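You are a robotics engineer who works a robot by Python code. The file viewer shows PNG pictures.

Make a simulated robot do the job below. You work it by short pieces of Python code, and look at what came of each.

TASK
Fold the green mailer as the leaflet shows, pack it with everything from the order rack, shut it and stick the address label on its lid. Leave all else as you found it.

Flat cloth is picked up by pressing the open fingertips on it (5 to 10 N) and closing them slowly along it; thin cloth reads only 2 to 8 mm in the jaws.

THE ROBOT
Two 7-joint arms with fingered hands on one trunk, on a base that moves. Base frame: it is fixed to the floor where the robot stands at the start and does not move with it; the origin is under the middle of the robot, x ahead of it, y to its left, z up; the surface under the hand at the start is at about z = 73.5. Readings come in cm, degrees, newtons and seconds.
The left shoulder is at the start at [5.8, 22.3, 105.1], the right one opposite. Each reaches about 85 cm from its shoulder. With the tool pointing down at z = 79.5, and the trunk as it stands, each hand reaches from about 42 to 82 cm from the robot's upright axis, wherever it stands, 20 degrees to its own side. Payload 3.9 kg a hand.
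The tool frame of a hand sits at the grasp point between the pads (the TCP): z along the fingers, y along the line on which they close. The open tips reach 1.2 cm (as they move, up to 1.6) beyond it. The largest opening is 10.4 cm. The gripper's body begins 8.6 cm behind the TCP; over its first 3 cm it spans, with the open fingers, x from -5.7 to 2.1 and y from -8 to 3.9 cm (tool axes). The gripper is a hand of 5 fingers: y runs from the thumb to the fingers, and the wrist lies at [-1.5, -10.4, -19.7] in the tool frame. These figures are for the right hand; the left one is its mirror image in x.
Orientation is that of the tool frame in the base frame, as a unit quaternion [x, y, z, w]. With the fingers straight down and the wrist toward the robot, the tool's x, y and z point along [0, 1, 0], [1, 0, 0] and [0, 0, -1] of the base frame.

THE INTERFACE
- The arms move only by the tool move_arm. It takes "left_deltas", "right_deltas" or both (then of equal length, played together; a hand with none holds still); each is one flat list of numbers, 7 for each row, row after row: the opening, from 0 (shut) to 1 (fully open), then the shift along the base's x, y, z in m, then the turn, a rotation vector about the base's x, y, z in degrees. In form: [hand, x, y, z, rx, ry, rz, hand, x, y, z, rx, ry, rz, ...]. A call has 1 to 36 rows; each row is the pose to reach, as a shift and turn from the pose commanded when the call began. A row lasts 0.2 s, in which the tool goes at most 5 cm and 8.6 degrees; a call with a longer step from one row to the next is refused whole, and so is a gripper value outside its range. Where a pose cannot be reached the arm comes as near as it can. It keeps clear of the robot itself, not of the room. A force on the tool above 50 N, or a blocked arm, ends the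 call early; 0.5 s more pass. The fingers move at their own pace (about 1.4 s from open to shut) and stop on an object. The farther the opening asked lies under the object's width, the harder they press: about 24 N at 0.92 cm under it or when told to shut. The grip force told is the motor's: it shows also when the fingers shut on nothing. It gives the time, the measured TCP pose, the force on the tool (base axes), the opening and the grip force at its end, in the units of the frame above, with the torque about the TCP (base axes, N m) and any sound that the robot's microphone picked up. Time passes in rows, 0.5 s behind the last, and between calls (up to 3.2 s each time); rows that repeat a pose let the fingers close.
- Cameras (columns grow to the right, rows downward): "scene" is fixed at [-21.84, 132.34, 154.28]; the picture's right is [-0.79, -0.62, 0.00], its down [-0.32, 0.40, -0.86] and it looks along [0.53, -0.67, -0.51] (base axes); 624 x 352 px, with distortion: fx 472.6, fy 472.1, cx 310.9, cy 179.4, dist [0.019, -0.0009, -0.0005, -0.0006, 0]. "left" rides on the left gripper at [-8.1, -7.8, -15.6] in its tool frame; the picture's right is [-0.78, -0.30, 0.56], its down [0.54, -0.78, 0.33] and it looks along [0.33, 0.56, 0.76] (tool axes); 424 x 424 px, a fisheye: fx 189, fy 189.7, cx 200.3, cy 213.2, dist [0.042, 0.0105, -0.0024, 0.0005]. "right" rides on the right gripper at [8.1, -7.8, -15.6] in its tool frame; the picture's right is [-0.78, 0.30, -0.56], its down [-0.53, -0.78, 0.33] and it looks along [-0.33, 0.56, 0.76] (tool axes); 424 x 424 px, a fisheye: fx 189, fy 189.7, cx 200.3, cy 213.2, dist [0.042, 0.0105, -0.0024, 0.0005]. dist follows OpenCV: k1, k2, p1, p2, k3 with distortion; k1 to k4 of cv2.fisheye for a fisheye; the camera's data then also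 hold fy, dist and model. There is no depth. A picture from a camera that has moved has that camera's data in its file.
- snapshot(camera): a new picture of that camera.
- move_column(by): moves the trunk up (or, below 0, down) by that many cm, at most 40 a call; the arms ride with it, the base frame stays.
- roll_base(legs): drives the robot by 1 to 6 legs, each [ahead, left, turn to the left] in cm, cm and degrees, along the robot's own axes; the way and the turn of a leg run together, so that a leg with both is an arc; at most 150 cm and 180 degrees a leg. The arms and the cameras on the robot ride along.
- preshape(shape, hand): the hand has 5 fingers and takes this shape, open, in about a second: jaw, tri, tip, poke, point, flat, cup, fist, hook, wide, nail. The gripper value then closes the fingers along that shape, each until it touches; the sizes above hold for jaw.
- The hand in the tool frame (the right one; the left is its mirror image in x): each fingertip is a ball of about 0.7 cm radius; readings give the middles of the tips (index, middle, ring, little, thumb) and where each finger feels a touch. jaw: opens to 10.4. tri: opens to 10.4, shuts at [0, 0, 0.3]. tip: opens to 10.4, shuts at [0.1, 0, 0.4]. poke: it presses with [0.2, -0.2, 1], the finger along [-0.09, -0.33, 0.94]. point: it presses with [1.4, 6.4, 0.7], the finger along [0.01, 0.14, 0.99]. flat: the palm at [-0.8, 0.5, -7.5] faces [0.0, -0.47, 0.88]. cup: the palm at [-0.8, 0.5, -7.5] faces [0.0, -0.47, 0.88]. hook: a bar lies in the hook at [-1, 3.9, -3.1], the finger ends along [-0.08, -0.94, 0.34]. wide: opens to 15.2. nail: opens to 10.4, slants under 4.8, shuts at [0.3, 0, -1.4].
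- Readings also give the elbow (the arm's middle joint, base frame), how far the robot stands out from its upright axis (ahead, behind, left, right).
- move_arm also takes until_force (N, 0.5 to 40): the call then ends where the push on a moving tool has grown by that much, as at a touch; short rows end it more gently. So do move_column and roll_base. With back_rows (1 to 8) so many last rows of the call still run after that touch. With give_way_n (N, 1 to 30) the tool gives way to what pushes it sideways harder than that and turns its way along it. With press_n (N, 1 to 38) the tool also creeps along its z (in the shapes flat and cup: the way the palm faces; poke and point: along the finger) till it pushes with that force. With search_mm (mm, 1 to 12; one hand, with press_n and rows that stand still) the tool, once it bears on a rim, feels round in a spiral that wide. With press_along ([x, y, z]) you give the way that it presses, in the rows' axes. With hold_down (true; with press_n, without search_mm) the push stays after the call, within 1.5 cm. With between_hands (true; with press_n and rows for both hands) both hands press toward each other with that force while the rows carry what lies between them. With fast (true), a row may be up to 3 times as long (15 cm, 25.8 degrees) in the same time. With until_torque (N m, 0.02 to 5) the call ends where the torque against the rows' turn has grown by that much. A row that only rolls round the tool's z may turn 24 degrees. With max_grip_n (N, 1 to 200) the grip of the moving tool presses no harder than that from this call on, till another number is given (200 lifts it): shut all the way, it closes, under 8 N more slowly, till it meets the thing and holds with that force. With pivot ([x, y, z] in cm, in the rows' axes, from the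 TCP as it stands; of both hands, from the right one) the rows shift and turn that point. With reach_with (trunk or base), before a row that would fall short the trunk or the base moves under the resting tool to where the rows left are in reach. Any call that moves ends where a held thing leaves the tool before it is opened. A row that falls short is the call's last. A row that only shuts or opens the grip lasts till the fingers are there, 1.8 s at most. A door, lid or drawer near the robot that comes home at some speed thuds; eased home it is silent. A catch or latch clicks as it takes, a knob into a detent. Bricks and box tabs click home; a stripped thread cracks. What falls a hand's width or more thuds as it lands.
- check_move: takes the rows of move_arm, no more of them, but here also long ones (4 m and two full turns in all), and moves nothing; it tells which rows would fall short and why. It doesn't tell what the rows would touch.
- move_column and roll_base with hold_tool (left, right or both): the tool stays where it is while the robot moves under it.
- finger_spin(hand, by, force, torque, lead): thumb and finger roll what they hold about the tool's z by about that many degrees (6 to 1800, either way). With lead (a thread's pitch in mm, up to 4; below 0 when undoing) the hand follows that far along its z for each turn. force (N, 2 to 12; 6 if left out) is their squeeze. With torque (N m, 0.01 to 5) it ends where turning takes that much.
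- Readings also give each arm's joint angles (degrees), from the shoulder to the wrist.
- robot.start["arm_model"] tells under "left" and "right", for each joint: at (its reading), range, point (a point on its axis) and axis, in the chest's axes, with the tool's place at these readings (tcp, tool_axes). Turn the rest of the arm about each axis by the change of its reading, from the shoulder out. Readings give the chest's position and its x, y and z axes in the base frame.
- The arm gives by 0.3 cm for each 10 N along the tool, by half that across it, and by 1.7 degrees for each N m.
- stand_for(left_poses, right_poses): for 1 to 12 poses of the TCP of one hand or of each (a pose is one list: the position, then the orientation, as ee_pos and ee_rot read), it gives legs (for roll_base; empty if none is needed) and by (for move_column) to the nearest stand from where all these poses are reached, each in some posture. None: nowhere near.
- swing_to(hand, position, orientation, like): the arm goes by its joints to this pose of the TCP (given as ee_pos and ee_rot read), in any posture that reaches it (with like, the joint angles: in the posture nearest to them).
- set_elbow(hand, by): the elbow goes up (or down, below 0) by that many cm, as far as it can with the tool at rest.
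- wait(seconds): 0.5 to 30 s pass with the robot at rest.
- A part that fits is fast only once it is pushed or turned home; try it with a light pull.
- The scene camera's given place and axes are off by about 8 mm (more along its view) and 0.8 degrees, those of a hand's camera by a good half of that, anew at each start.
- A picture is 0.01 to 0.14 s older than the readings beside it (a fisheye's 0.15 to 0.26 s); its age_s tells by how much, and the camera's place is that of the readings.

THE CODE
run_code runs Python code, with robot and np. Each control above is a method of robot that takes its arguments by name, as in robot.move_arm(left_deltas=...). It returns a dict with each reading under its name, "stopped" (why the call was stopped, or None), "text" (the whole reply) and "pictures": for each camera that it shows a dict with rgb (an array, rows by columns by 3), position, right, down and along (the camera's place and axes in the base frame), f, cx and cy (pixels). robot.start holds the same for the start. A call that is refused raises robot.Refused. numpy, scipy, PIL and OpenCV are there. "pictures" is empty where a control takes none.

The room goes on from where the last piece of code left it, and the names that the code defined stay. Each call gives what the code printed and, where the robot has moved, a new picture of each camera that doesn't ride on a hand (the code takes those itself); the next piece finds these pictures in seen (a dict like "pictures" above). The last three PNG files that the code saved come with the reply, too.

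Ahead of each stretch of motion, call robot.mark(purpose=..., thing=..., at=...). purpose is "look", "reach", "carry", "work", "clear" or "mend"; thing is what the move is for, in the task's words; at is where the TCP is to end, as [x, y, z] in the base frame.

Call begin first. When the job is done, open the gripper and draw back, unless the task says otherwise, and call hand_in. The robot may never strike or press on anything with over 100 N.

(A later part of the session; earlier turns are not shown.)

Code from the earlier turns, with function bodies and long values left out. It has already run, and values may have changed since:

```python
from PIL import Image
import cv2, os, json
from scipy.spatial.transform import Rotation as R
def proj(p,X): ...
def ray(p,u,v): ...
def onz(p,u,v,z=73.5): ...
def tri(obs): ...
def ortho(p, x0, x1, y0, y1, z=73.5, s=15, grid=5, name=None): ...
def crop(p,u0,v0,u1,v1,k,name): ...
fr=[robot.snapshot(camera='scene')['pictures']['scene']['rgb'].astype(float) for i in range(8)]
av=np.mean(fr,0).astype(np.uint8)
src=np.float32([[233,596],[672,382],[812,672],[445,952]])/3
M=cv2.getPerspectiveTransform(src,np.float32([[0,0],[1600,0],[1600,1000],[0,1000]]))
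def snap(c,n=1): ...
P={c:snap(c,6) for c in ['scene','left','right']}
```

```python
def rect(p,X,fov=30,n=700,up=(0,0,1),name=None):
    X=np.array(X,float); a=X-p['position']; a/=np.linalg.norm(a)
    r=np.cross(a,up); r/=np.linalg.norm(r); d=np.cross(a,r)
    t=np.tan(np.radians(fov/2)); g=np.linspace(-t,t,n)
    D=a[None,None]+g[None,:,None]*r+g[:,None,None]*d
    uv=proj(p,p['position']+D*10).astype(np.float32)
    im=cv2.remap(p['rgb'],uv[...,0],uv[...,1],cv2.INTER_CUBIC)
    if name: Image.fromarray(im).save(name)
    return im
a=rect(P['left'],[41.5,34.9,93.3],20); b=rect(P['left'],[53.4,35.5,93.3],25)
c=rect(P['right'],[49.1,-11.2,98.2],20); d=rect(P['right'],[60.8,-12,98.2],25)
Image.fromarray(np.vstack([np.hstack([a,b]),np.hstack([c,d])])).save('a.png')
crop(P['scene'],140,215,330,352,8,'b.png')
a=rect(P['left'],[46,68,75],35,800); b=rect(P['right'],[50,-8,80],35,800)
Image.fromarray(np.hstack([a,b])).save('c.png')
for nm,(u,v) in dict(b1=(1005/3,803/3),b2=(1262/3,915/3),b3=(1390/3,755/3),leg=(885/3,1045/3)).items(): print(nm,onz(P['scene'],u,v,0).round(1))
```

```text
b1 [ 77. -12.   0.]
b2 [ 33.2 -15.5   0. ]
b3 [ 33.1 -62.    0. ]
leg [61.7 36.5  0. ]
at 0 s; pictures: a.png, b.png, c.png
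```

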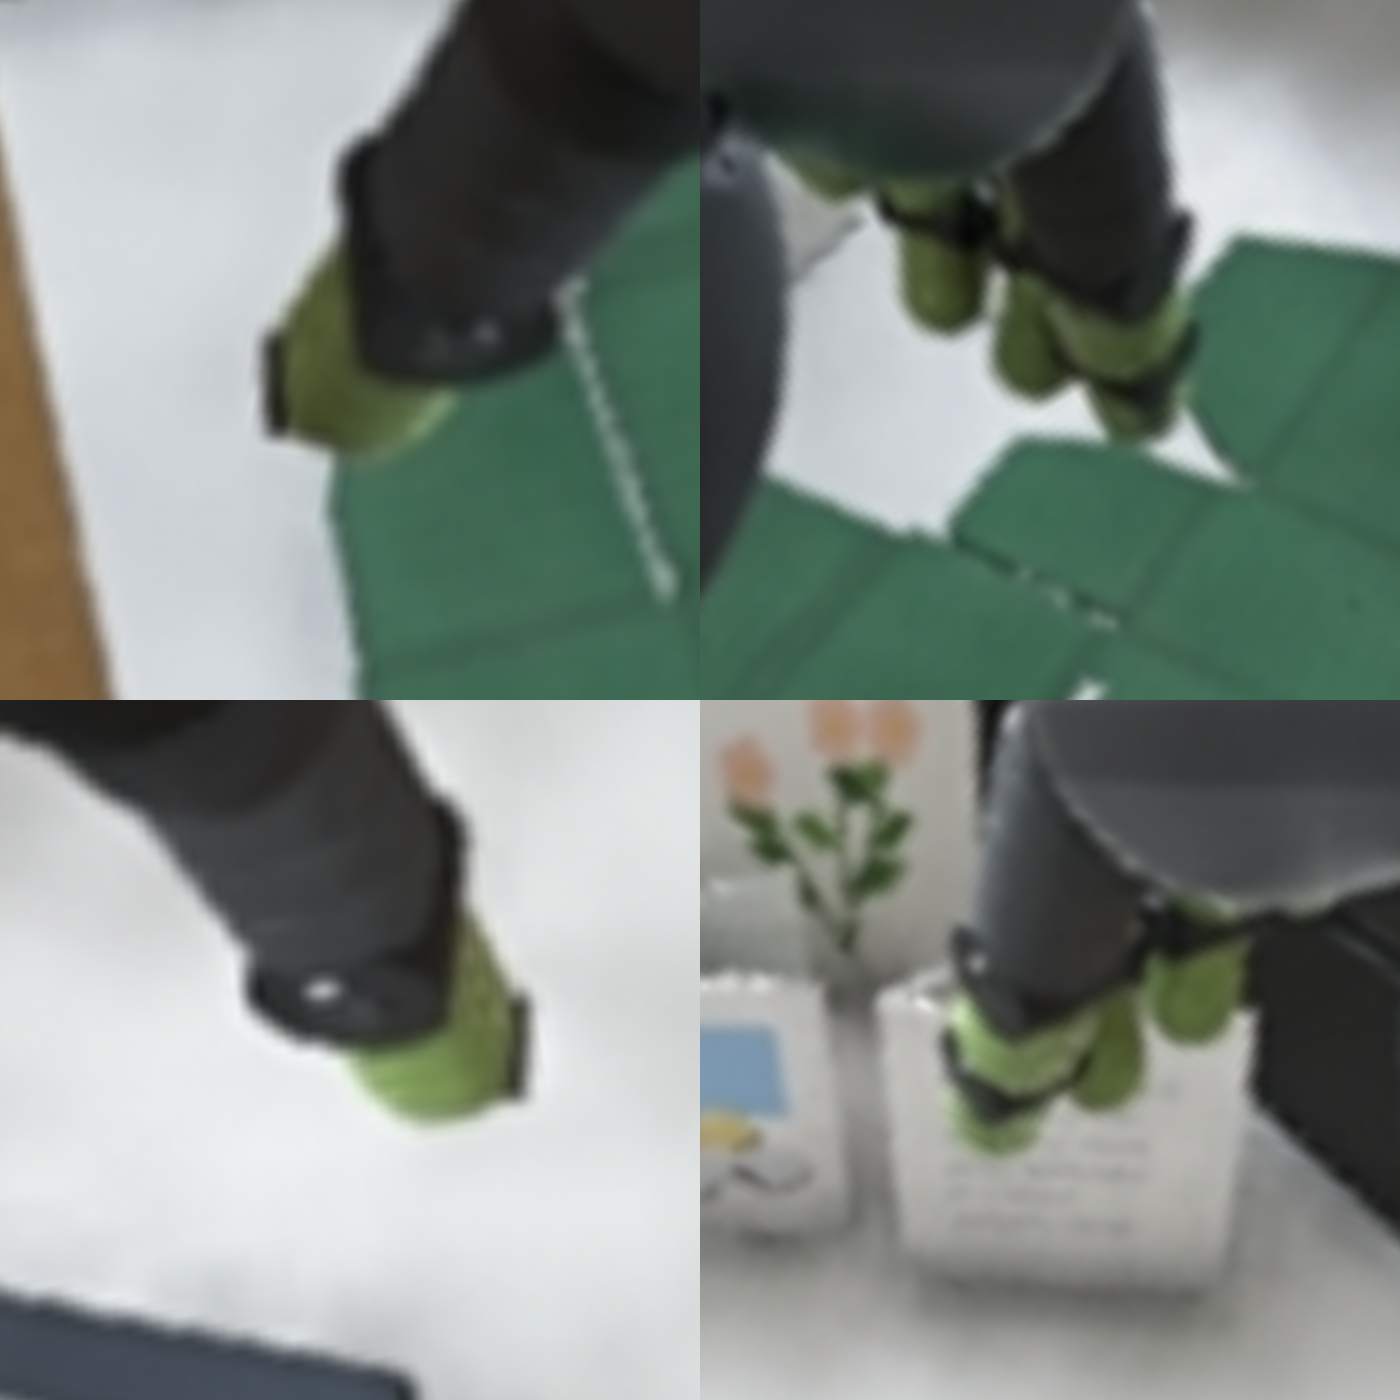

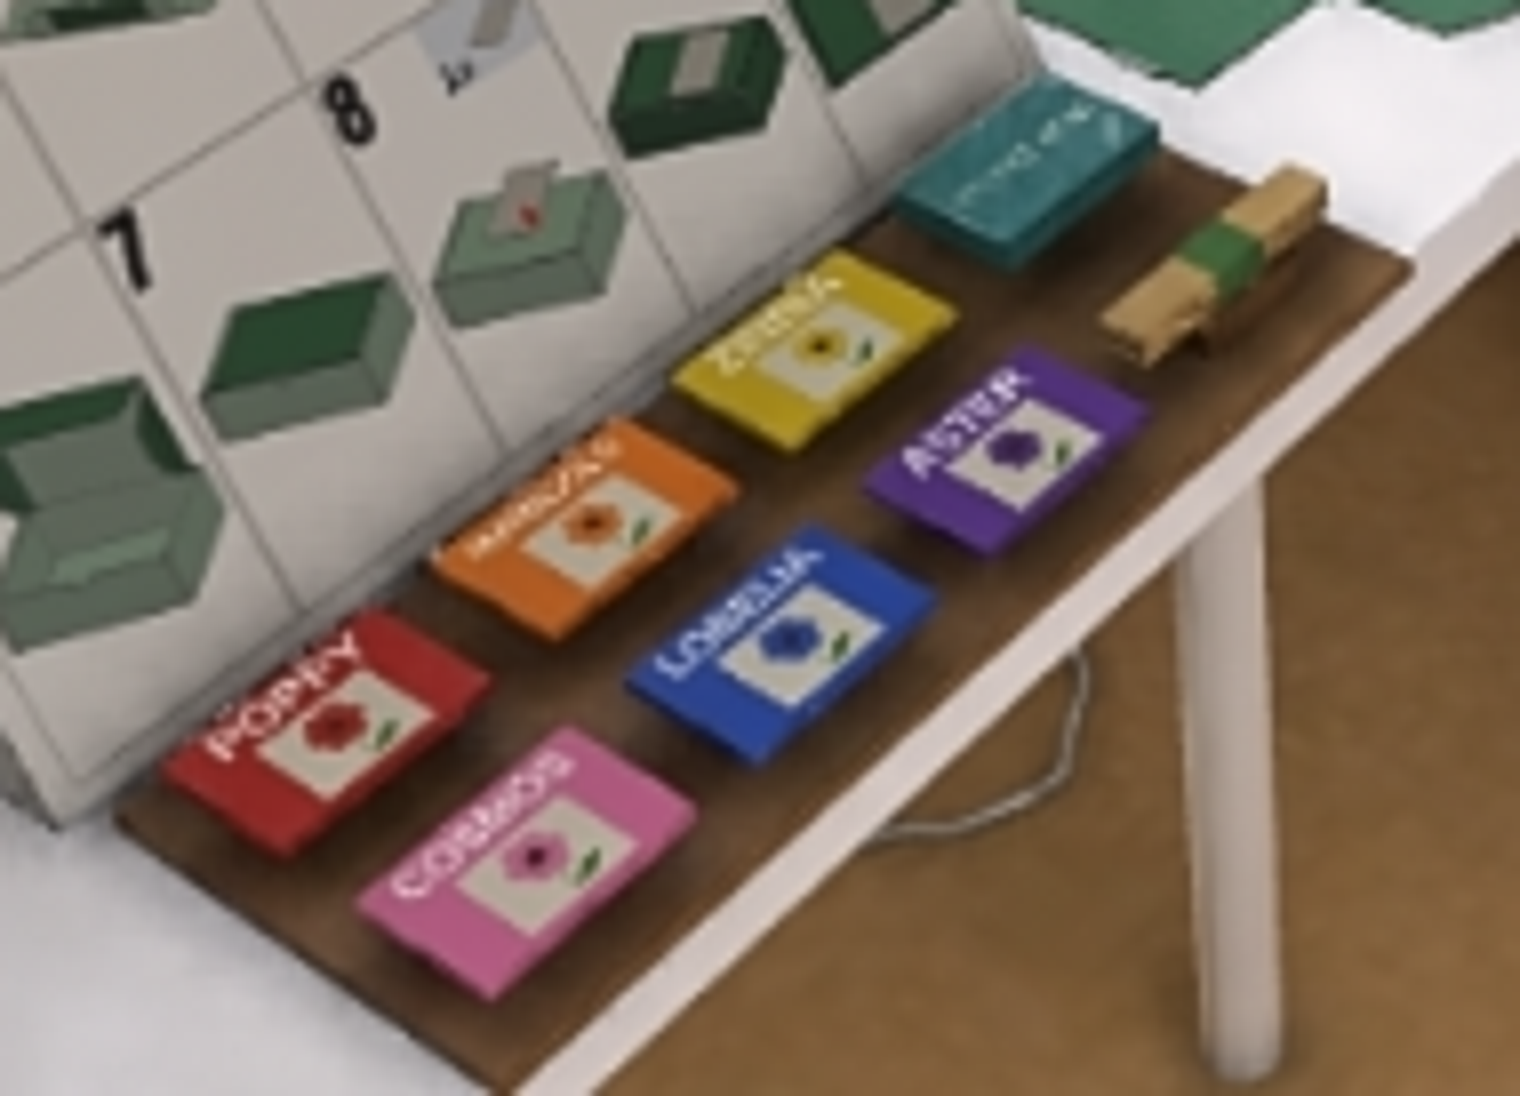

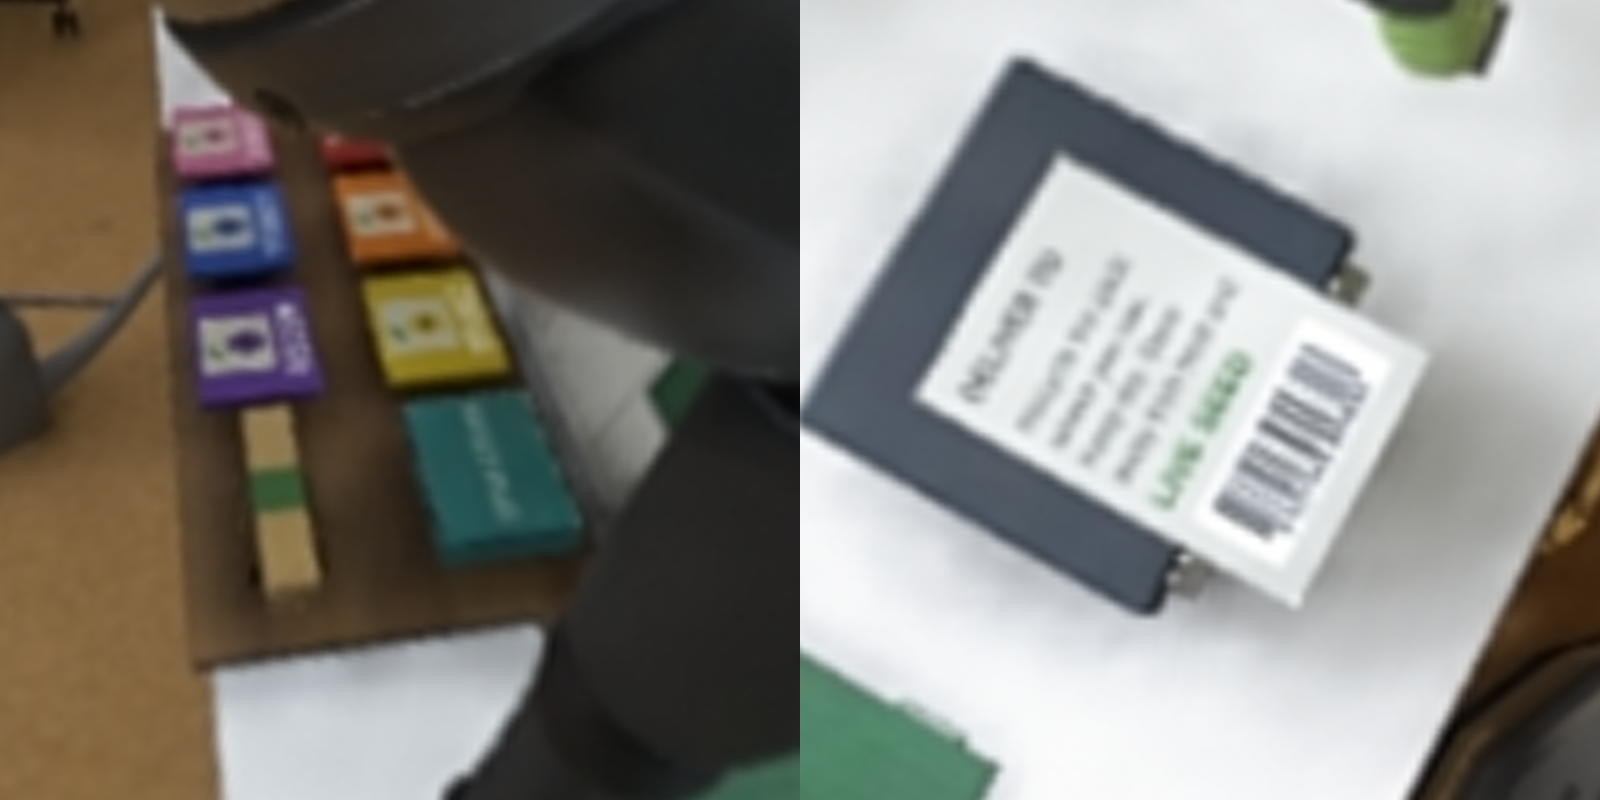

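```python
from scipy.optimize import least_squares
from scipy.spatial.transform import Slerp
np.set_printoptions(precision=2,suppress=True,linewidth=160)
S=dict(robot.start)   # last readings
AM=robot.start['arm_model']
def fk(h,q,st=None):
    st=st or S
    m=AM[h]; Rm=np.eye(3); t=np.zeros(3); pts=[]
    for i in range(7):
        p=np.array(m['point'][i]); a=np.array(m['axis'][i]); a=a/np.linalg.norm(a)
        pts.append(Rm@p+t)
        Ri=R.from_rotvec(a*np.radians(q[i]-m['at'][i])).as_matrix()
        t=t+Rm@(p-Ri@p); Rm=Rm@Ri
    C=np.array(st['chest axes']).T; c=np.array(st['chest position'])
    return C@(Rm@np.array(m['tcp'])+t)+c, C@Rm@np.array(m['tool_axes']).T, np.array(pts)@C.T+c
print(fk('left',S['left_joint angles'])[:2])
R0=np.array([[0,1,0],[1,0,0],[0,0,-1]],float).T
def ori(yaw=0,pitch=0,roll=0):
    # yaw about z (0: fingers ahead, thumb near); pitch>0: tool z tips toward the fingers' side (ahead); roll>0: tool z tips to the left of the heading
    return R.from_euler('z',yaw,degrees=True).as_matrix()@R.from_euler('x',roll,degrees=True).as_matrix()@R.from_euler('y',-pitch,degrees=True).as_matrix()@R0
print(ori(0,30,0)[:,2],ori(0,0,30)[:,2])
def ik(h,p,Rm,q0=None,st=None,n=1):
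    lo,hi=np.array(AM[h]['range']).T
    q0=np.clip(np.array(q0 if q0 is not None else S[h+'_joint angles'],float),lo+3.1,hi-3.1)
    def res(q):
        a,b,_=fk(h,q,st)
        return np.r_[a-p,R.from_matrix(b@Rm.T).as_rotvec()*30,(q-q0)*0.002]
    r=least_squares(res,q0,bounds=(lo+3,hi-3))
    return r.x,float(np.linalg.norm(r.fun[:6]))
for nm,(u,v) in dict(can=(150,393),can2=(130,410),spout=(127,365),chair=(105,397),basefront=(351,330),b2=(372,283)).items(): print(nm,onz(P['left'],u,v,5),onz(P['left'],u,v,25))
for nm,(u,v) in dict(bf=(1250/3,1040/3),bf2=(1300/3,850/3),bf3=(1400/3,805/3)).items(): print(nm,onz(P['scene'],u,v,25))
ortho(P['left'],-40,80,-40,160,z=0,s=6,grid=10,name='a.png')
ortho(P['scene'],-40,80,-60,100,z=27,s=6,grid=10,name='b.png')
```

```text
(array([47.32, 34.86, 93.68]), array([[ 0.,  1.,  0.],
       [ 1., -0.,  0.],
       [ 0.,  0., -1.]]))
[ 0.5   0.   -0.87] [ 0.    0.5  -0.87]
can [  1.29 165.88   5.  ] [  8.65 139.14  25.  ]
can2 [-17.07 202.36   5.  ] [ -6.18 168.61  25.  ]
spout [ 26.25 188.02   5.  ] [ 28.82 157.03  25.  ]
chair [ -8.03 245.62   5.  ] [  1.12 203.56  25.  ]
basefront [10.84 21.62  5.  ] [16.37 22.58 25.  ]
b2 [25.61  2.67  5.  ] [28.3   7.27 25.  ]
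bf [16.66 26.32 25.  ]
bf2 [25.64 -4.95 25.  ]
bf3 [ 18.91 -21.29  25.  ]
at 0 s; pictures: a.png, b.png
```

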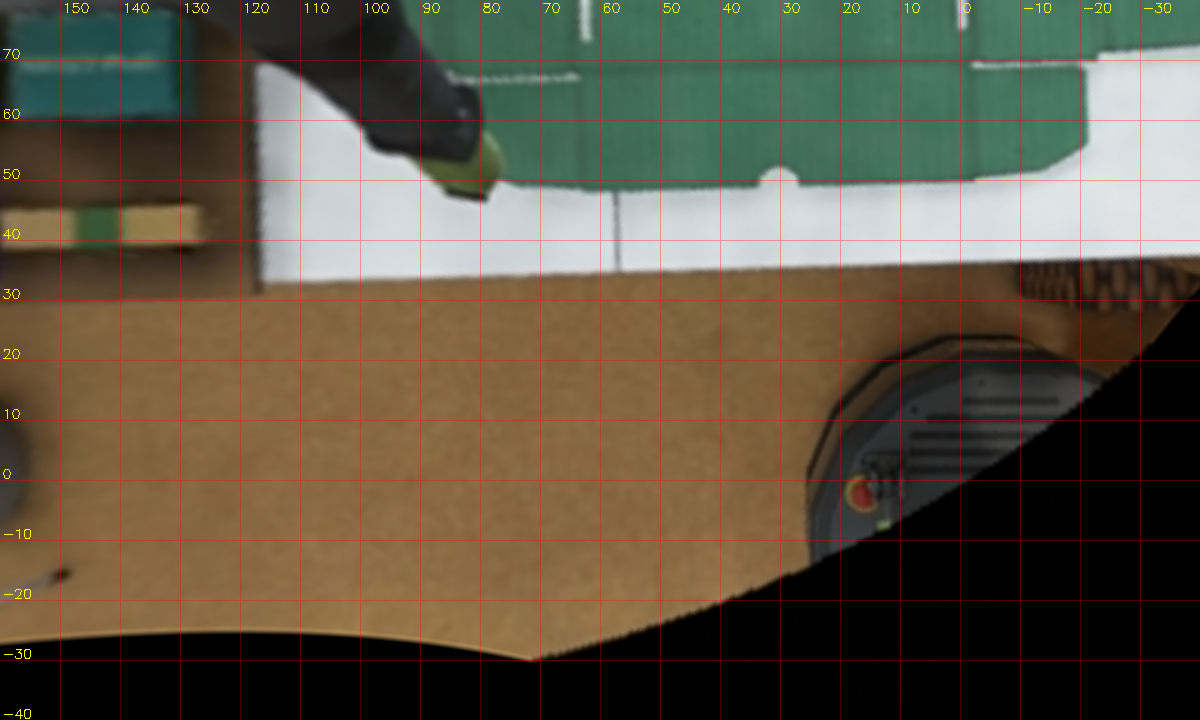

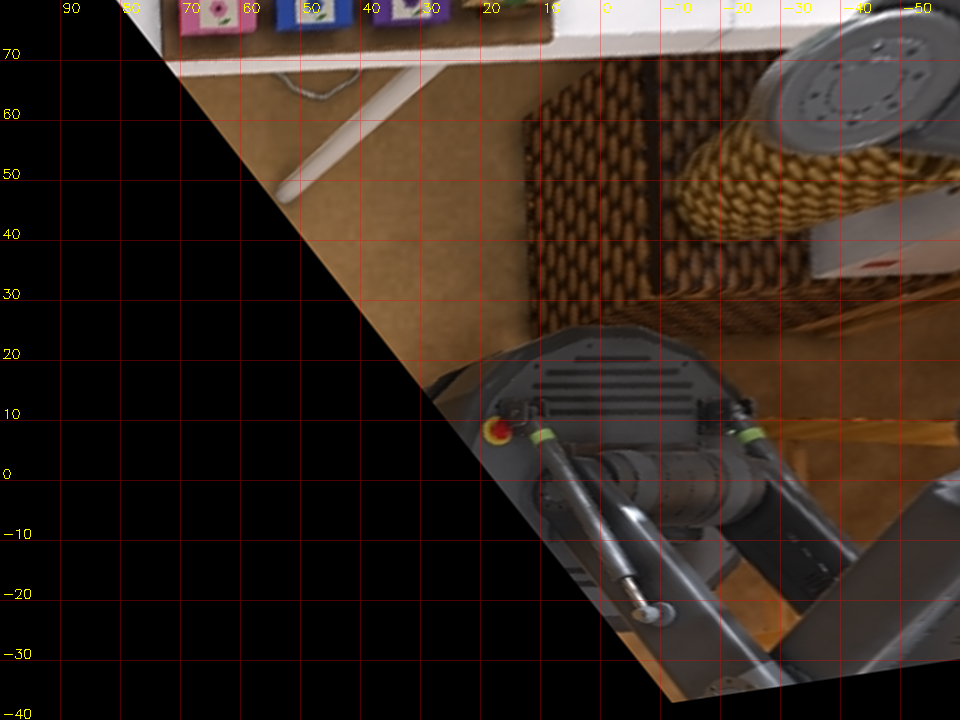

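```python
poses={'left':[([55,32,75],ori(-90,10)),([55,32,75],ori(-45,0)),([50,90,77],ori(0,0)),([42,90,77],ori(0,0)),([45,42,79],ori(0,55)),([55,45,80],ori(-90,45)),([70,40,90],ori(-60,40))],
'right':[([45,24,79],ori(0,55)),([75,14,78],ori(90,55)),([55,12,78],ori(90,55)),([62,22,92],ori(90,60)),([55,20,78],ori(90,0)),([46,-9,82],ori(0,80)),([55,28,82],ori(0,60)),([80,28,76],ori(0,0))]}
for dx in (0,5):
  for dz in (0,8,15):
    st=dict(S); st['chest position']=np.array(S['chest position'])+[dx,28,dz]
    out=[]
    for h in poses:
        for p,Rm in poses[h]:
            best=None
            for q0 in ([40,40,-10,100,50,-70,20],[40,40,-10,100,-120,70,-150],[40,40,-10,100,-50,-70,-20],[40,40,-10,100,120,70,150]):
                q,e=ik(h,np.array(p,float),Rm,q0,st)
                if best is None or e<best[1]-0.05: best=(q,e)
            out.append(f'{best[1]:.1f}/{best[0][3]:.0f}/{best[0][5]:.0f}')
    print(dx,dz,' '.join(out))
```

```text
0 0 0.0/75/-87 0.0/96/-79 0.0/70/-70 0.0/85/-80 0.0/131/-13 0.0/61/-103 0.0/62/-70 0.0/124/-67 10.4/7/-90 0.0/52/-106 0.0/48/-96 0.0/78/-94 0.0/111/29 0.0/107/-64 4.0/7/-47
0 8 0.0/67/-81 0.0/89/-68 0.0/63/-61 0.0/79/-67 0.0/117/-61 0.0/47/-103 0.0/55/-68 0.0/110/-71 12.7/7/-87 0.0/27/-107 0.0/34/-98 0.0/73/-87 0.0/96/43 0.0/95/-67 5.4/7/-39
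0 15 0.0/55/-76 0.0/80/-59 0.0/53/-54 0.0/70/-57 0.0/103/-68 0.0/18/-102 0.0/44/-67 0.0/96/-75 15.2/7/-84 2.4/7/-103 0.8/8/-98 0.0/64/-81 0.0/79/56 0.0/81/-72 7.5/7/-33
5 0 0.0/90/-86 0.0/108/-82 0.0/80/-76 0.0/91/-86 0.0/137/-60 0.0/77/-102 0.0/79/-69 0.0/128/-73 6.7/7/-96 0.0/69/-104 0.0/68/-94 0.0/93/-94 0.0/116/32 0.0/114/-69 0.0/14/-54
5 8 0.0/82/-79 0.0/101/-71 0.0/74/-64 0.0/86/-72 0.0/122/-68 0.0/65/-102 0.0/73/-67 0.0/114/-76 9.1/7/-92 0.0/53/-106 0.0/59/-96 0.0/87/-86 0.0/100/46 0.0/102/-72 1.4/7/-43
5 15 0.0/71/-74 0.0/92/-61 0.0/65/-55 0.0/77/-61 0.0/107/-74 0.0/50/-102 0.0/65/-66 0.0/100/-80 11.8/7/-89 0.0/26/-107 0.0/46/-98 0.0/80/-79 0.0/83/58 0.0/88/-76 3.4/7/-35
at 0 s; pictures: none, as the robot has not moved
```

```python
print(tri([(P['scene'],672/3,382/3),(P['left'],147/2,388/2)]))
LOG=[]
def upd(r,show=True):
    global S
    S={**S,**{k:v for k,v in r.items() if k!='pictures'}}
    if show:
        print('t',r.get('time_s'),'stopped:',r['stopped'])
        for h in ('left','right'):
            print(' ',h,np.array(S[h+'_ee_pos']),'F',S[h+'_wrist_force'],'w',S[h+'_width'],'g',S[h+'_grasp_force'],S[h+'_shape'],'q',np.round(S[h+'_joint angles']).astype(int).tolist())
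        ex={k:v for k,v in r.items() if k not in robot.start and k!='pictures'}
        if ex: print('  extra',ex)
    return r
def pose(h): return np.array(S[h+'_ee_pos'],float),R.from_quat(S[h+'_ee_rot']).as_matrix()
def tips(h):
    p,Rm=pose(h); return np.array(S[h+'_fingertips'])@Rm.T+p
VIEWS=[dict(P=P,S=dict(S))]
def look(n=2,cams=('scene','left','right')):
    global P
    P={c:snap(c,n) for c in cams}; VIEWS.append(dict(P=P,S=dict(S))); return P
def both(name='h.png',k=2):
    Image.fromarray(np.hstack([cv2.resize(P[c]['rgb'],None,fx=k,fy=k,interpolation=cv2.INTER_CUBIC) for c in ('left','right')])).save(name)
robot.mark(purpose='reach',thing='green mailer',at=[55,33,75])
r=upd(robot.move_column(by=6,hold_tool='left'))
r=upd(robot.roll_base(legs=[[8,28,1.7]],hold_tool='left'))
print(r['text'])
look(); both()
```

```text
(array([ 68.58,  55.14, 100.16]), [0.6823548783648004, 0.6823548783647922])
t 1.7 stopped: None
  left [47.47 35.01 93.34] F [-0.8, -0.1, 0.5] w 10.38 g 0.1 jaw q [35, 51, -6, 117, 50, -96, 25]
  right [ 54.85 -11.35 104.36] F [-0.5, 0.7, -0.2] w 10.34 g 0.0 jaw q [99, 33, -73, 100, -117, 92, -118]
t 8.1 stopped: None
  left [47.42 34.49 93.52] F [-1.0, 0.3, -0.1] w 10.38 g 0.0 jaw q [71, 25, -62, 131, 42, -116, 78]
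  right [ 62.68  17.86 104.38] F [-0.6, -0.1, 0.1] w 10.34 g 0.0 jaw q [100, 33, -73, 100, -117, 92, -118]
time_s: 8.1
left_ee_pos: [47.42, 34.49, 93.52]
left_ee_rot: [0.704, 0.71, 0.001, -0.001]
left_wrist_force: [-1.0, 0.3, -0.1]
left_ft_torque: [0.01, 0.01, 0.02]
left_width: 10.38
left_grasp_force: 0.0
left_shape: jaw
left_fingertips: [[-0.6, 5.85, 0.25], [1.11, 5.89, 0.37], [2.88, 5.99, 0.06], [4.28, 5.68, -1.89], [0.0, -5.97, 0.14]]
left_joint angles: [70.6, 24.7, -62.2, 130.7, 41.6, -115.6, 78.5]
left_elbow: [38.21, 62.83, 99.94]
right_ee_pos: [62.68, 17.86, 104.38]
right_ee_rot: [0.696, 0.718, -0.001, -0.001]
right_wrist_force: [-0.6, -0.1, 0.1]
right_ft_torque: [0.0, 0.04, 0.03]
right_width: 10.34
right_grasp_force: 0.0
right_shape: jaw
right_fingertips: [[0.53, 5.83, 0.32], [-1.07, 5.86, 0.34], [-2.77, 5.88, 0.01], [-4.29, 5.69, -1.93], [-0.03, -5.85, 0.29]]
right_joint angles: [99.7, 33.4, -73.2, 99.8, -116.6, 92.1, -118.2]
right_elbow: [40.53, -9.92, 114.56]
trunk travel left (down, up): [-23.6, 15.6]
robot x, y, heading: [7.61, 27.53, 2.0]
stands out: [62.6, 40.0, 41.5, 46.0]
chest position: [7.27, 27.61, 112.01]
chest axes: [[0.9954, 0.0315, -0.09], [-0.0316, 0.9995, 0.0004], [0.0899, 0.0024, 0.9959]]
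at 8 s; pictures: scene, h.png
```

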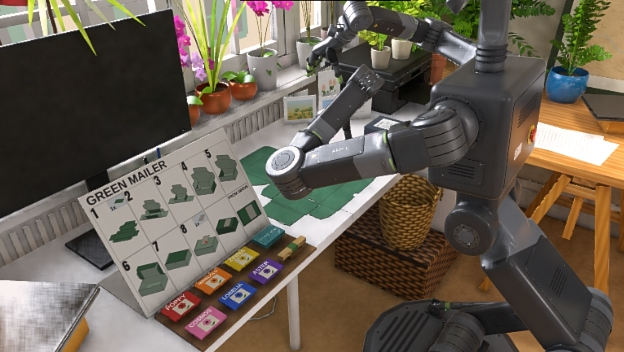

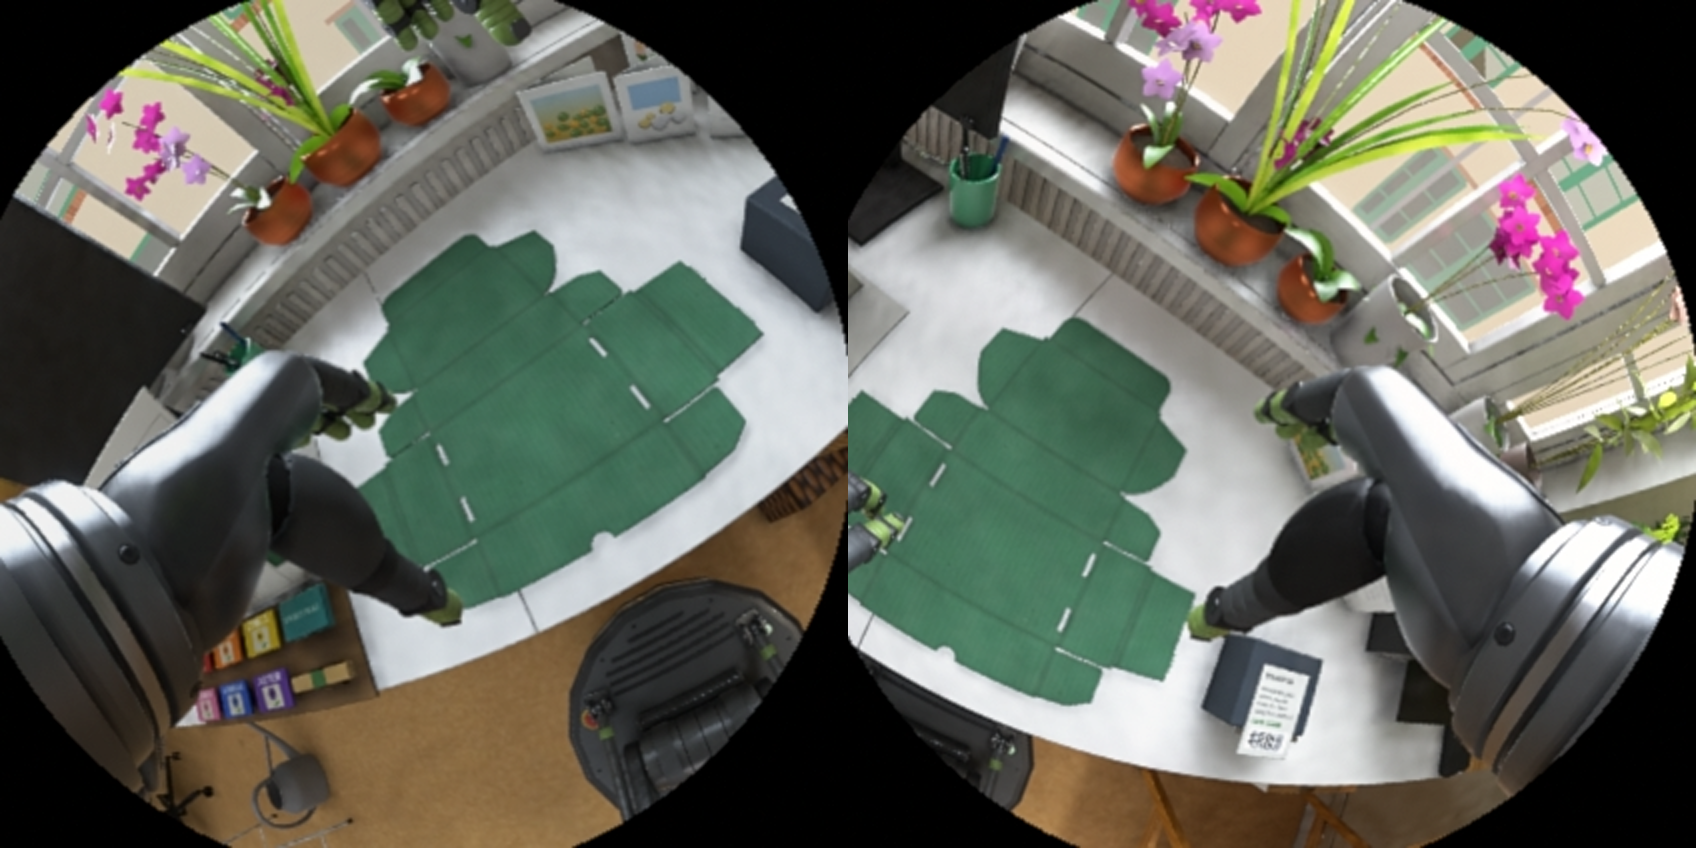

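```python
look(6)
ortho(P['right'],38,92,0,56,s=26,grid=2,name='a.png')
ortho(P['left'],38,92,0,56,s=26,grid=2,name='b.png')
```

```text
at 8 s; pictures: a.png, b.png
```

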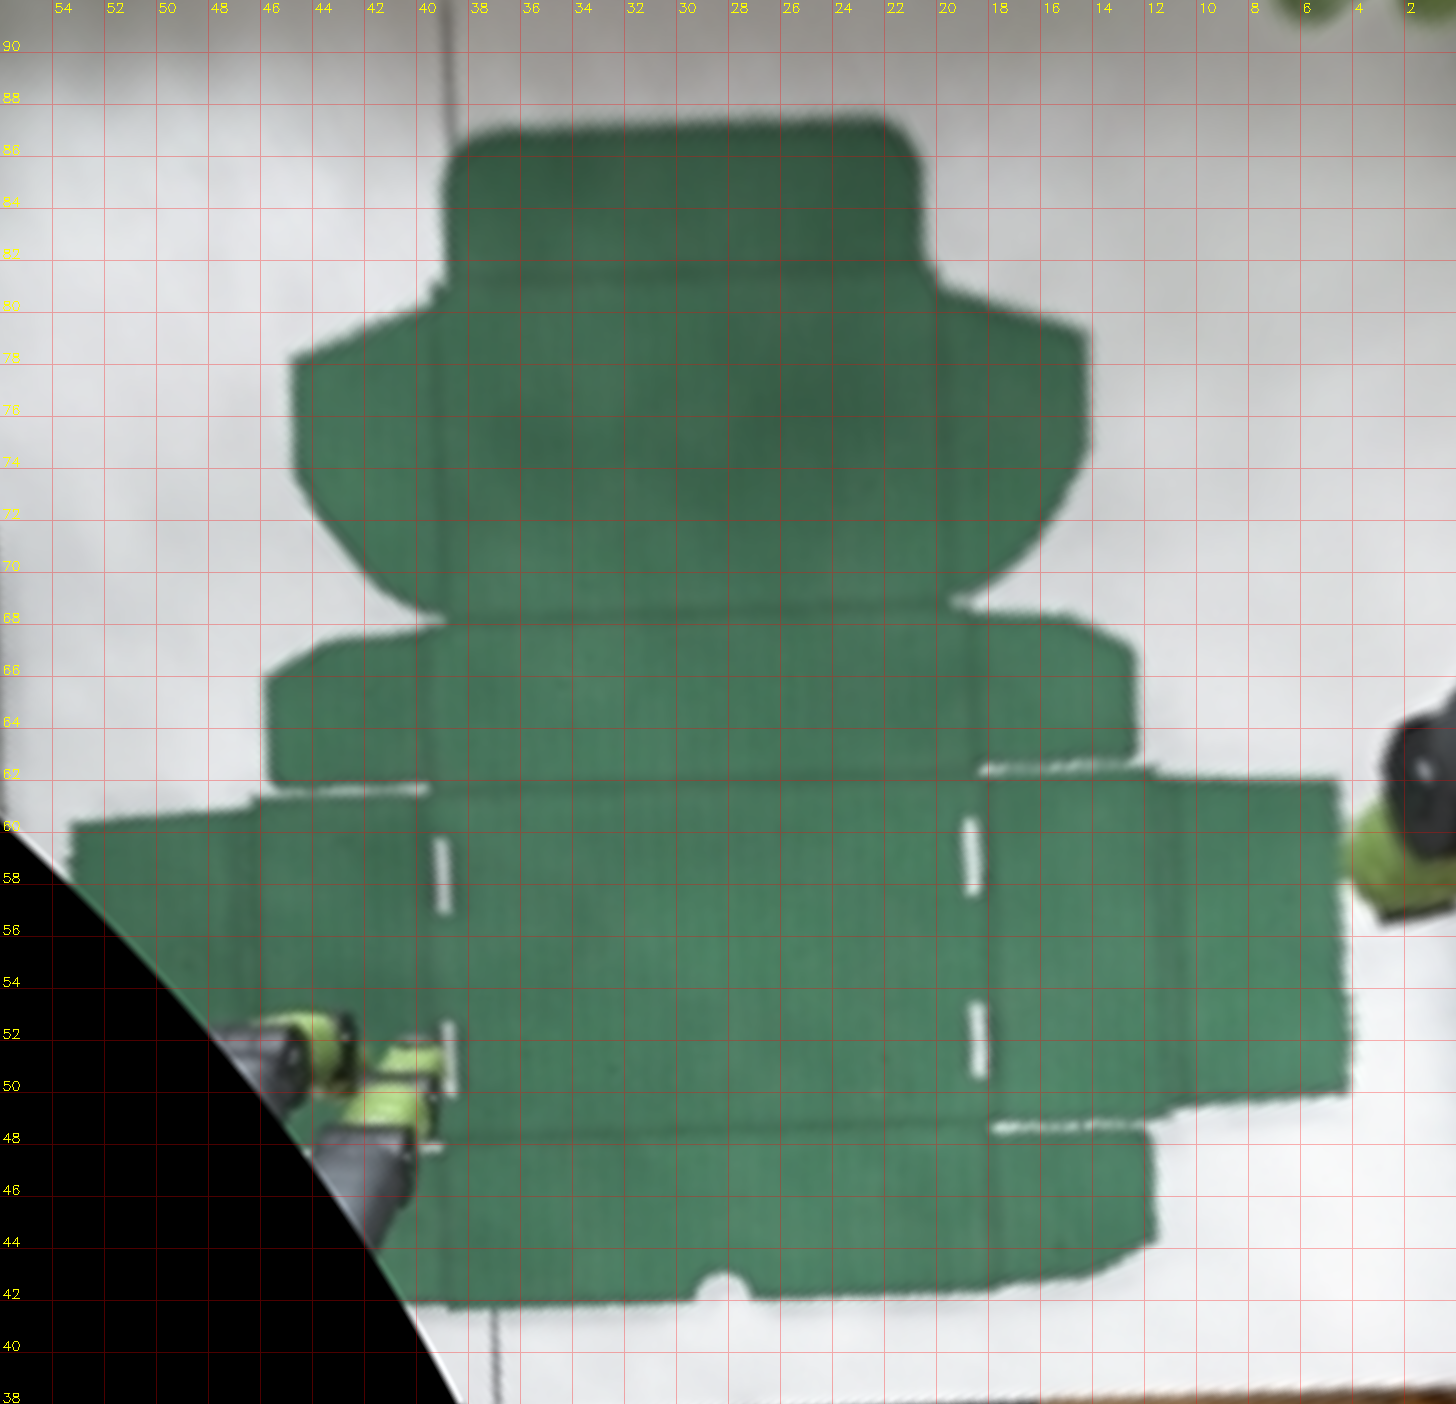

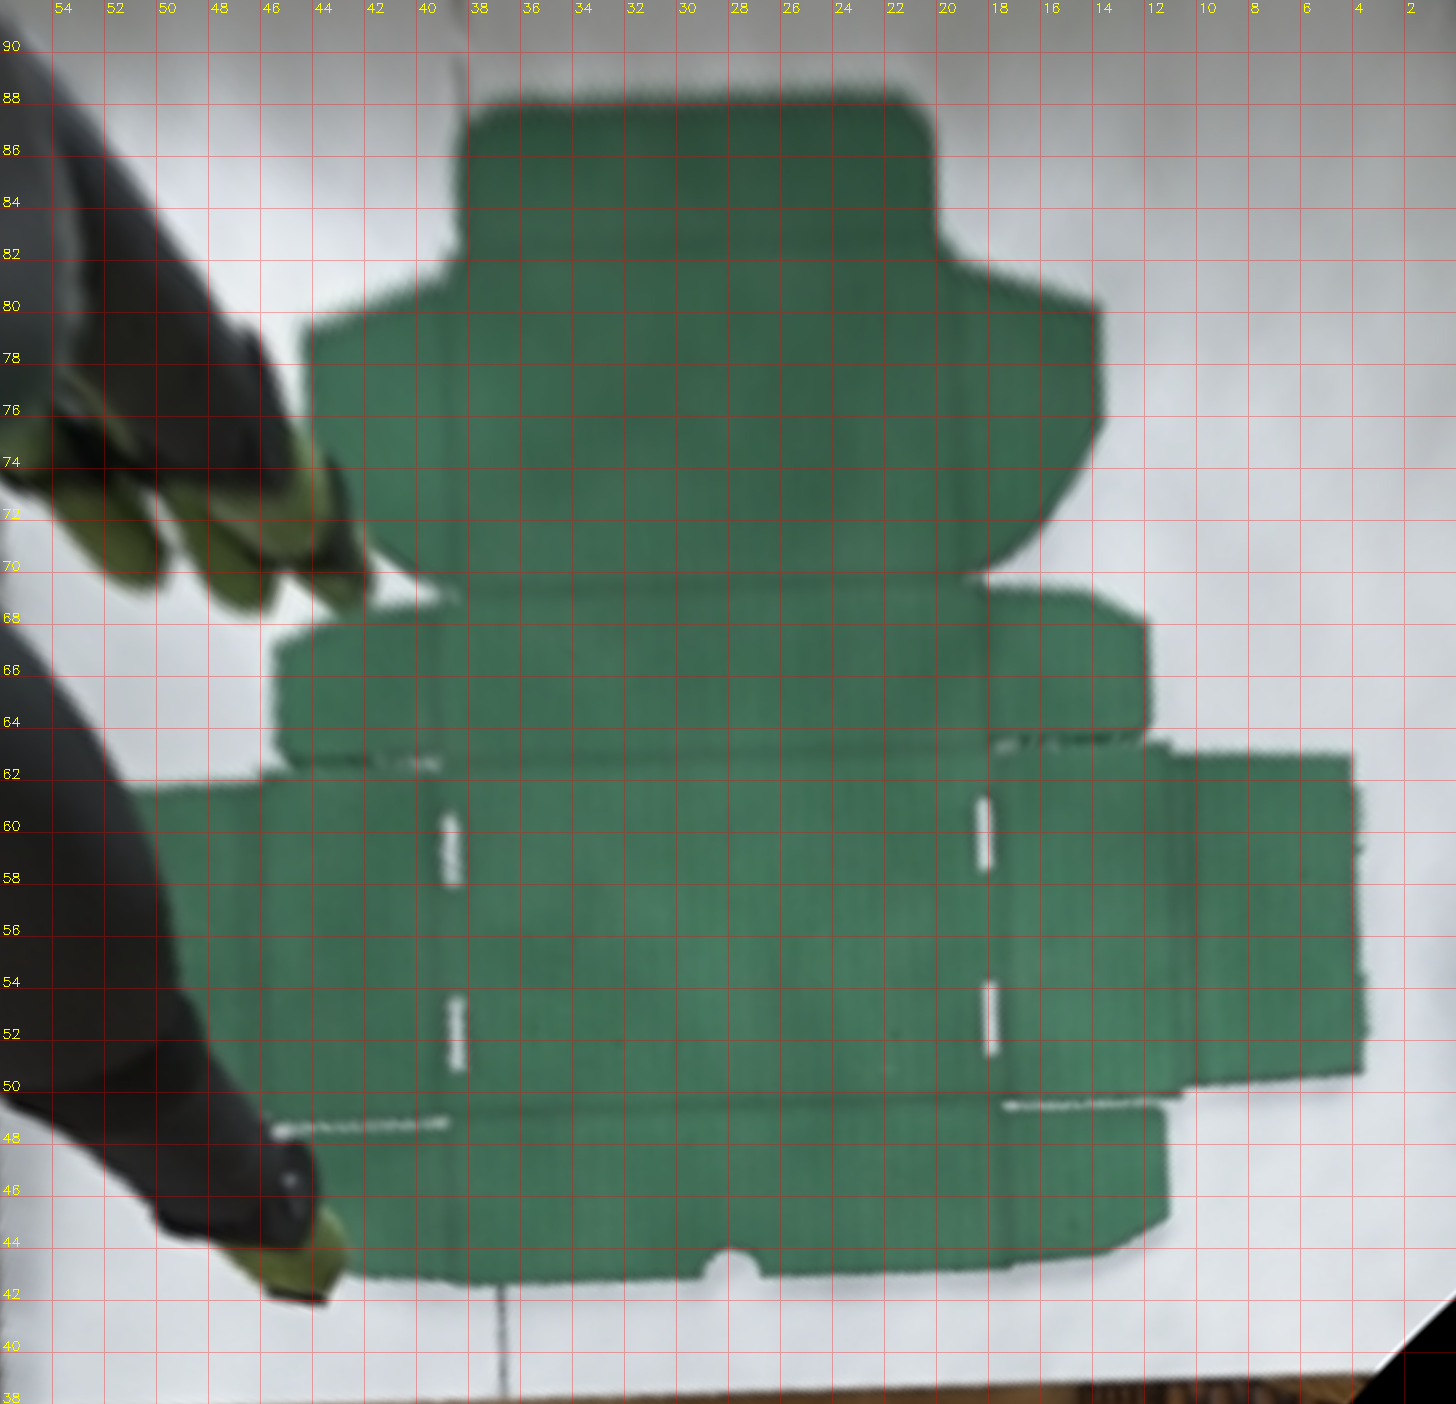

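```python
TZ=73.5
BOX=dict(x=55.6,y=28.6,a=2.0)
def W(u,v,z=0,B=None):
    B=B or BOX; a=np.radians(B['a'])
    return np.array([B['x']+u*np.cos(a)-v*np.sin(a),B['y']+u*np.sin(a)+v*np.cos(a),TZ+z])
def Wi(p,B=None):
    B=B or BOX; a=np.radians(B['a']); d=np.array(p)[...,:2]-[B['x'],B['y']]
    return np.stack([d[...,0]*np.cos(a)+d[...,1]*np.sin(a),-d[...,0]*np.sin(a)+d[...,1]*np.cos(a),np.array(p)[...,2]-TZ],-1)
def O(yaw=0,pitch=0,roll=0): return ori(yaw+BOX['a'],pitch,roll)
DU,DV,HW,SP,HI,LD,LW,TK=6.7,10.85,6.45,0.8,6.3,12.9,9.75,5.9
ANG=dict(F=0,B=0,lid=0,tuck=0,dL=0,dR=0,eFL=0,eFR=0,eBL=0,eBR=0,sL=0,sR=0,pL=0,pR=0,iL=0,iR=0)
def panels(A=None,B=None):
    A={**ANG,**(A or {})}; B=B or BOX
    def fold(T,p,ax,deg):
        M=np.eye(4); Rm=R.from_rotvec(np.array(ax,float)*np.radians(deg)).as_matrix(); p=np.array([p[0],p[1],0.]); M[:3,:3]=Rm; M[:3,3]=p-Rm@p; return T@M
    T0=np.eye(4); T0[:3,:3]=R.from_euler('z',B['a'],degrees=True).as_matrix(); T0[:3,3]=[B['x'],B['y'],TZ+B.get('z',0.15)]
    out={}
    def add(n,T,pts): out[n]=np.array([[a,b,0,1] for a,b in pts])@T.T[:,:3]
    add('base',T0,[(-DU,-DV),(DU,-DV),(DU,DV),(-DU,DV)])
    TF=fold(T0,(-DU,0),(0,1,0),A['F']); TB=fold(T0,(DU,0),(0,-1,0),A['B'])
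    e=-DU-HW
    add('F',TF,[(-DU,-10.55),(-DU,10.55),(e,10.55),(e,1.1),(e+.75,.8),(e+1.1,0),(e+.75,-.8),(e,-1.1),(e,-10.55)])
    add('B',TB,[(DU,-10.55),(DU,10.55),(DU+HW,10.55),(DU+HW,-10.55)])
    l0=DU+HW; l1=l0+LD
    TL=fold(TB,(l0,0),(0,-1,0),A['lid']); add('lid',TL,[(l0,-LW),(l0,LW),(l1,LW),(l1,-LW)])
    add('tuck',fold(TL,(l1,0),(0,-1,0),A['tuck']),[(l1,-9.15),(l1,9.15),(l1+4.4,9.15),(l1+5.4,8.6),(l1+TK,7.4),(l1+TK,-7.4),(l1+5.4,-8.6),(l1+4.4,-9.15)])
    for s,n in ((1,'L'),(-1,'R')):
        add('d'+n,fold(TL,(0,s*LW),(s,0,0),A['d'+n]),[(l0+.3,s*LW),(l0+1.3,s*(LW+2.3)),(l0+3.4,s*(LW+4.2)),(l0+6,s*(LW+5.55)),(l0+10.4,s*(LW+5.55)),(l0+12.2,s*LW)])
        for g,T,m in ((-1,TF,'F'),(1,TB,'B')):
            add('e'+m+n,fold(T,(0,s*10.55),(s,0,0),A['e'+m+n]),[(g*(DU+.3),s*10.55),(g*(DU+.3),s*16.75),(g*(DU+4.7),s*16.75),(g*(DU+5.9),s*14.3),(g*(DU+6.25),s*10.55)])
        Ts=fold(T0,(0,s*DV),(s,0,0),A['s'+n]); a=DV+HW+.05
        add('s'+n,Ts,[(-DU,s*DV),(DU,s*DV),(DU,s*a),(-DU,s*a)])
        Tp=fold(Ts,(0,s*a),(s,0,0),A['p'+n]); b=a+SP
        add('p'+n,Tp,[(-6.4,s*a),(6.4,s*a),(6.4,s*b),(-6.4,s*b)])
        add('i'+n,fold(Tp,(0,s*b),(s,0,0),A['i'+n]),[(-6.4,s*b),(6.4,s*b),(6.05,s*(b+HI)),(-6.05,s*(b+HI))])
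    return out
def view(p,X,fov=50,n=750,up=(0,0,1),polys=None,pts=None):
    X=np.array(X,float); a=X-p['position']; a/=np.linalg.norm(a)
    r=np.cross(a,up); r/=np.linalg.norm(r); d=np.cross(a,r); t=np.tan(np.radians(fov/2))
    im=rect(p,X,fov,n,up).copy()
    def pr(Y):
        Y=np.atleast_2d(Y)-p['position']; z=np.maximum(Y@a,1e-2); return np.stack([(Y@r/z/t+1)*(n-1)/2,(Y@d/z/t+1)*(n-1)/2],1)
    for poly in (polys.values() if polys else []):
        cv2.polylines(im,[np.clip(pr(poly)*16,-1e6,1e6).astype(np.int32)],True,(255,60,60),1,cv2.LINE_AA,4)
    for q in (pts if pts is not None else []):
        cv2.circle(im,tuple(np.clip(pr(q)[0],-9999,9999).astype(int)),3,(255,0,255),-1)
    return im
def save(ims,name): Image.fromarray(np.hstack(ims)).save(name)
def mkrows(h,wps,step=3.5,rstep=7.0,ease=True,start=None):
    p0,Ra=start or pose(h); g0=G[h]
    Ps=[p0]+[np.array(w[0],float) for w in wps]; Rs=[Ra]; gs=[g0]
    for w in wps:
        Rs.append(w[1] if len(w)>1 and w[1] is not None else Rs[-1]); gs.append(w[2] if len(w)>2 and w[2] is not None else gs[-1])
    L=[0]
    for i in range(len(wps)):
        L.append(L[-1]+max(np.linalg.norm(Ps[i+1]-Ps[i])/step,np.degrees(R.from_matrix(Rs[i+1]@Rs[i].T).magnitude())/rstep,abs(gs[i+1]-gs[i])*5,1e-3))
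    return p0,Ra,np.array(Ps),Slerp(L,R.from_matrix(np.array(Rs))),np.array(gs),np.array(L)
def sample(T,n,ease):
    p0,Ra,Ps,sl,gs,L=T
    w=np.ones(n)
    if ease and n>=5: w[0]=w[-1]=0.5
    s=np.minimum(np.cumsum(w)/w.sum()*L[-1],L[-1]); rows=[]
    for x in s:
        p=np.array([np.interp(x,L,Ps[:,k]) for k in range(3)])
        rows.append([float(np.clip(np.interp(x,L,gs),0,1))]+list((p-p0)/100)+list(np.degrees((sl(x)*R.from_matrix(Ra).inv()).as_rotvec())))
    return rows
G={'left':1.0,'right':1.0}
def plan(left=None,right=None,step=3.5,rstep=7.0,ease=True,n=None,hold=0):
    T={h:mkrows(h,w,step,rstep) for h,w in (('left',left),('right',right)) if w}
    m=max(t[-1][-1] for t in T.values()); n=n or max(1,int(np.ceil(m-1e-6))+(1 if ease and m>3 else 0))
    out={}
    for h,t in T.items():
        rows=sample(t,n,ease); rows+= [rows[-1]]*hold
        out[h+'_deltas']=[float(x) for r_ in rows for x in r_]
    return out
def chk(**k):
    a=plan(**k); r=robot.check_move(**a); print(len(list(a.values())[0])//7,'rows:',r['text']); return r
def go(left=None,right=None,step=3.5,rstep=7.0,ease=True,n=None,hold=0,show=True,**kw):
    a=plan(left,right,step,rstep,ease,n,hold)
    r=robot.move_arm(**a,**kw)
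    for h in ('left','right'):
        if h+'_deltas' in a: G[h]=a[h+'_deltas'][-7]
    upd(r,show); LOG.append(r['text']); return r
def at(pt,Rm,off): return np.array(pt,float)-Rm@np.array(off,float)
r=upd(robot.preshape(shape='poke',hand='left'))
print(S['left_fingertips'])
look()
save([view(P['left'],W(0,0),100,polys=panels(),pts=tips('left')),view(P['right'],W(0,3),100,polys=panels(),pts=tips('left'))],'a.png')
```

```text
t 9.7 stopped: None
  left [47.4  34.5  93.53] F [-0.9, -0.4, -0.8] w 0.0 g 0.1 poke q [71, 25, -62, 131, 42, -116, 78]
  right [ 62.67  17.87 104.4 ] F [0.0, -0.1, -1.2] w 10.34 g 0.0 jaw q [100, 33, -73, 100, -117, 92, -118]
[[-0.22, 0.48, 0.39], [0.9, -0.27, -4.27], [2.53, -0.9, -5.01], [3.67, -0.77, -5.68], [-0.91, 0.12, -4.04]]
at 10 s; pictures: scene, a.png
```

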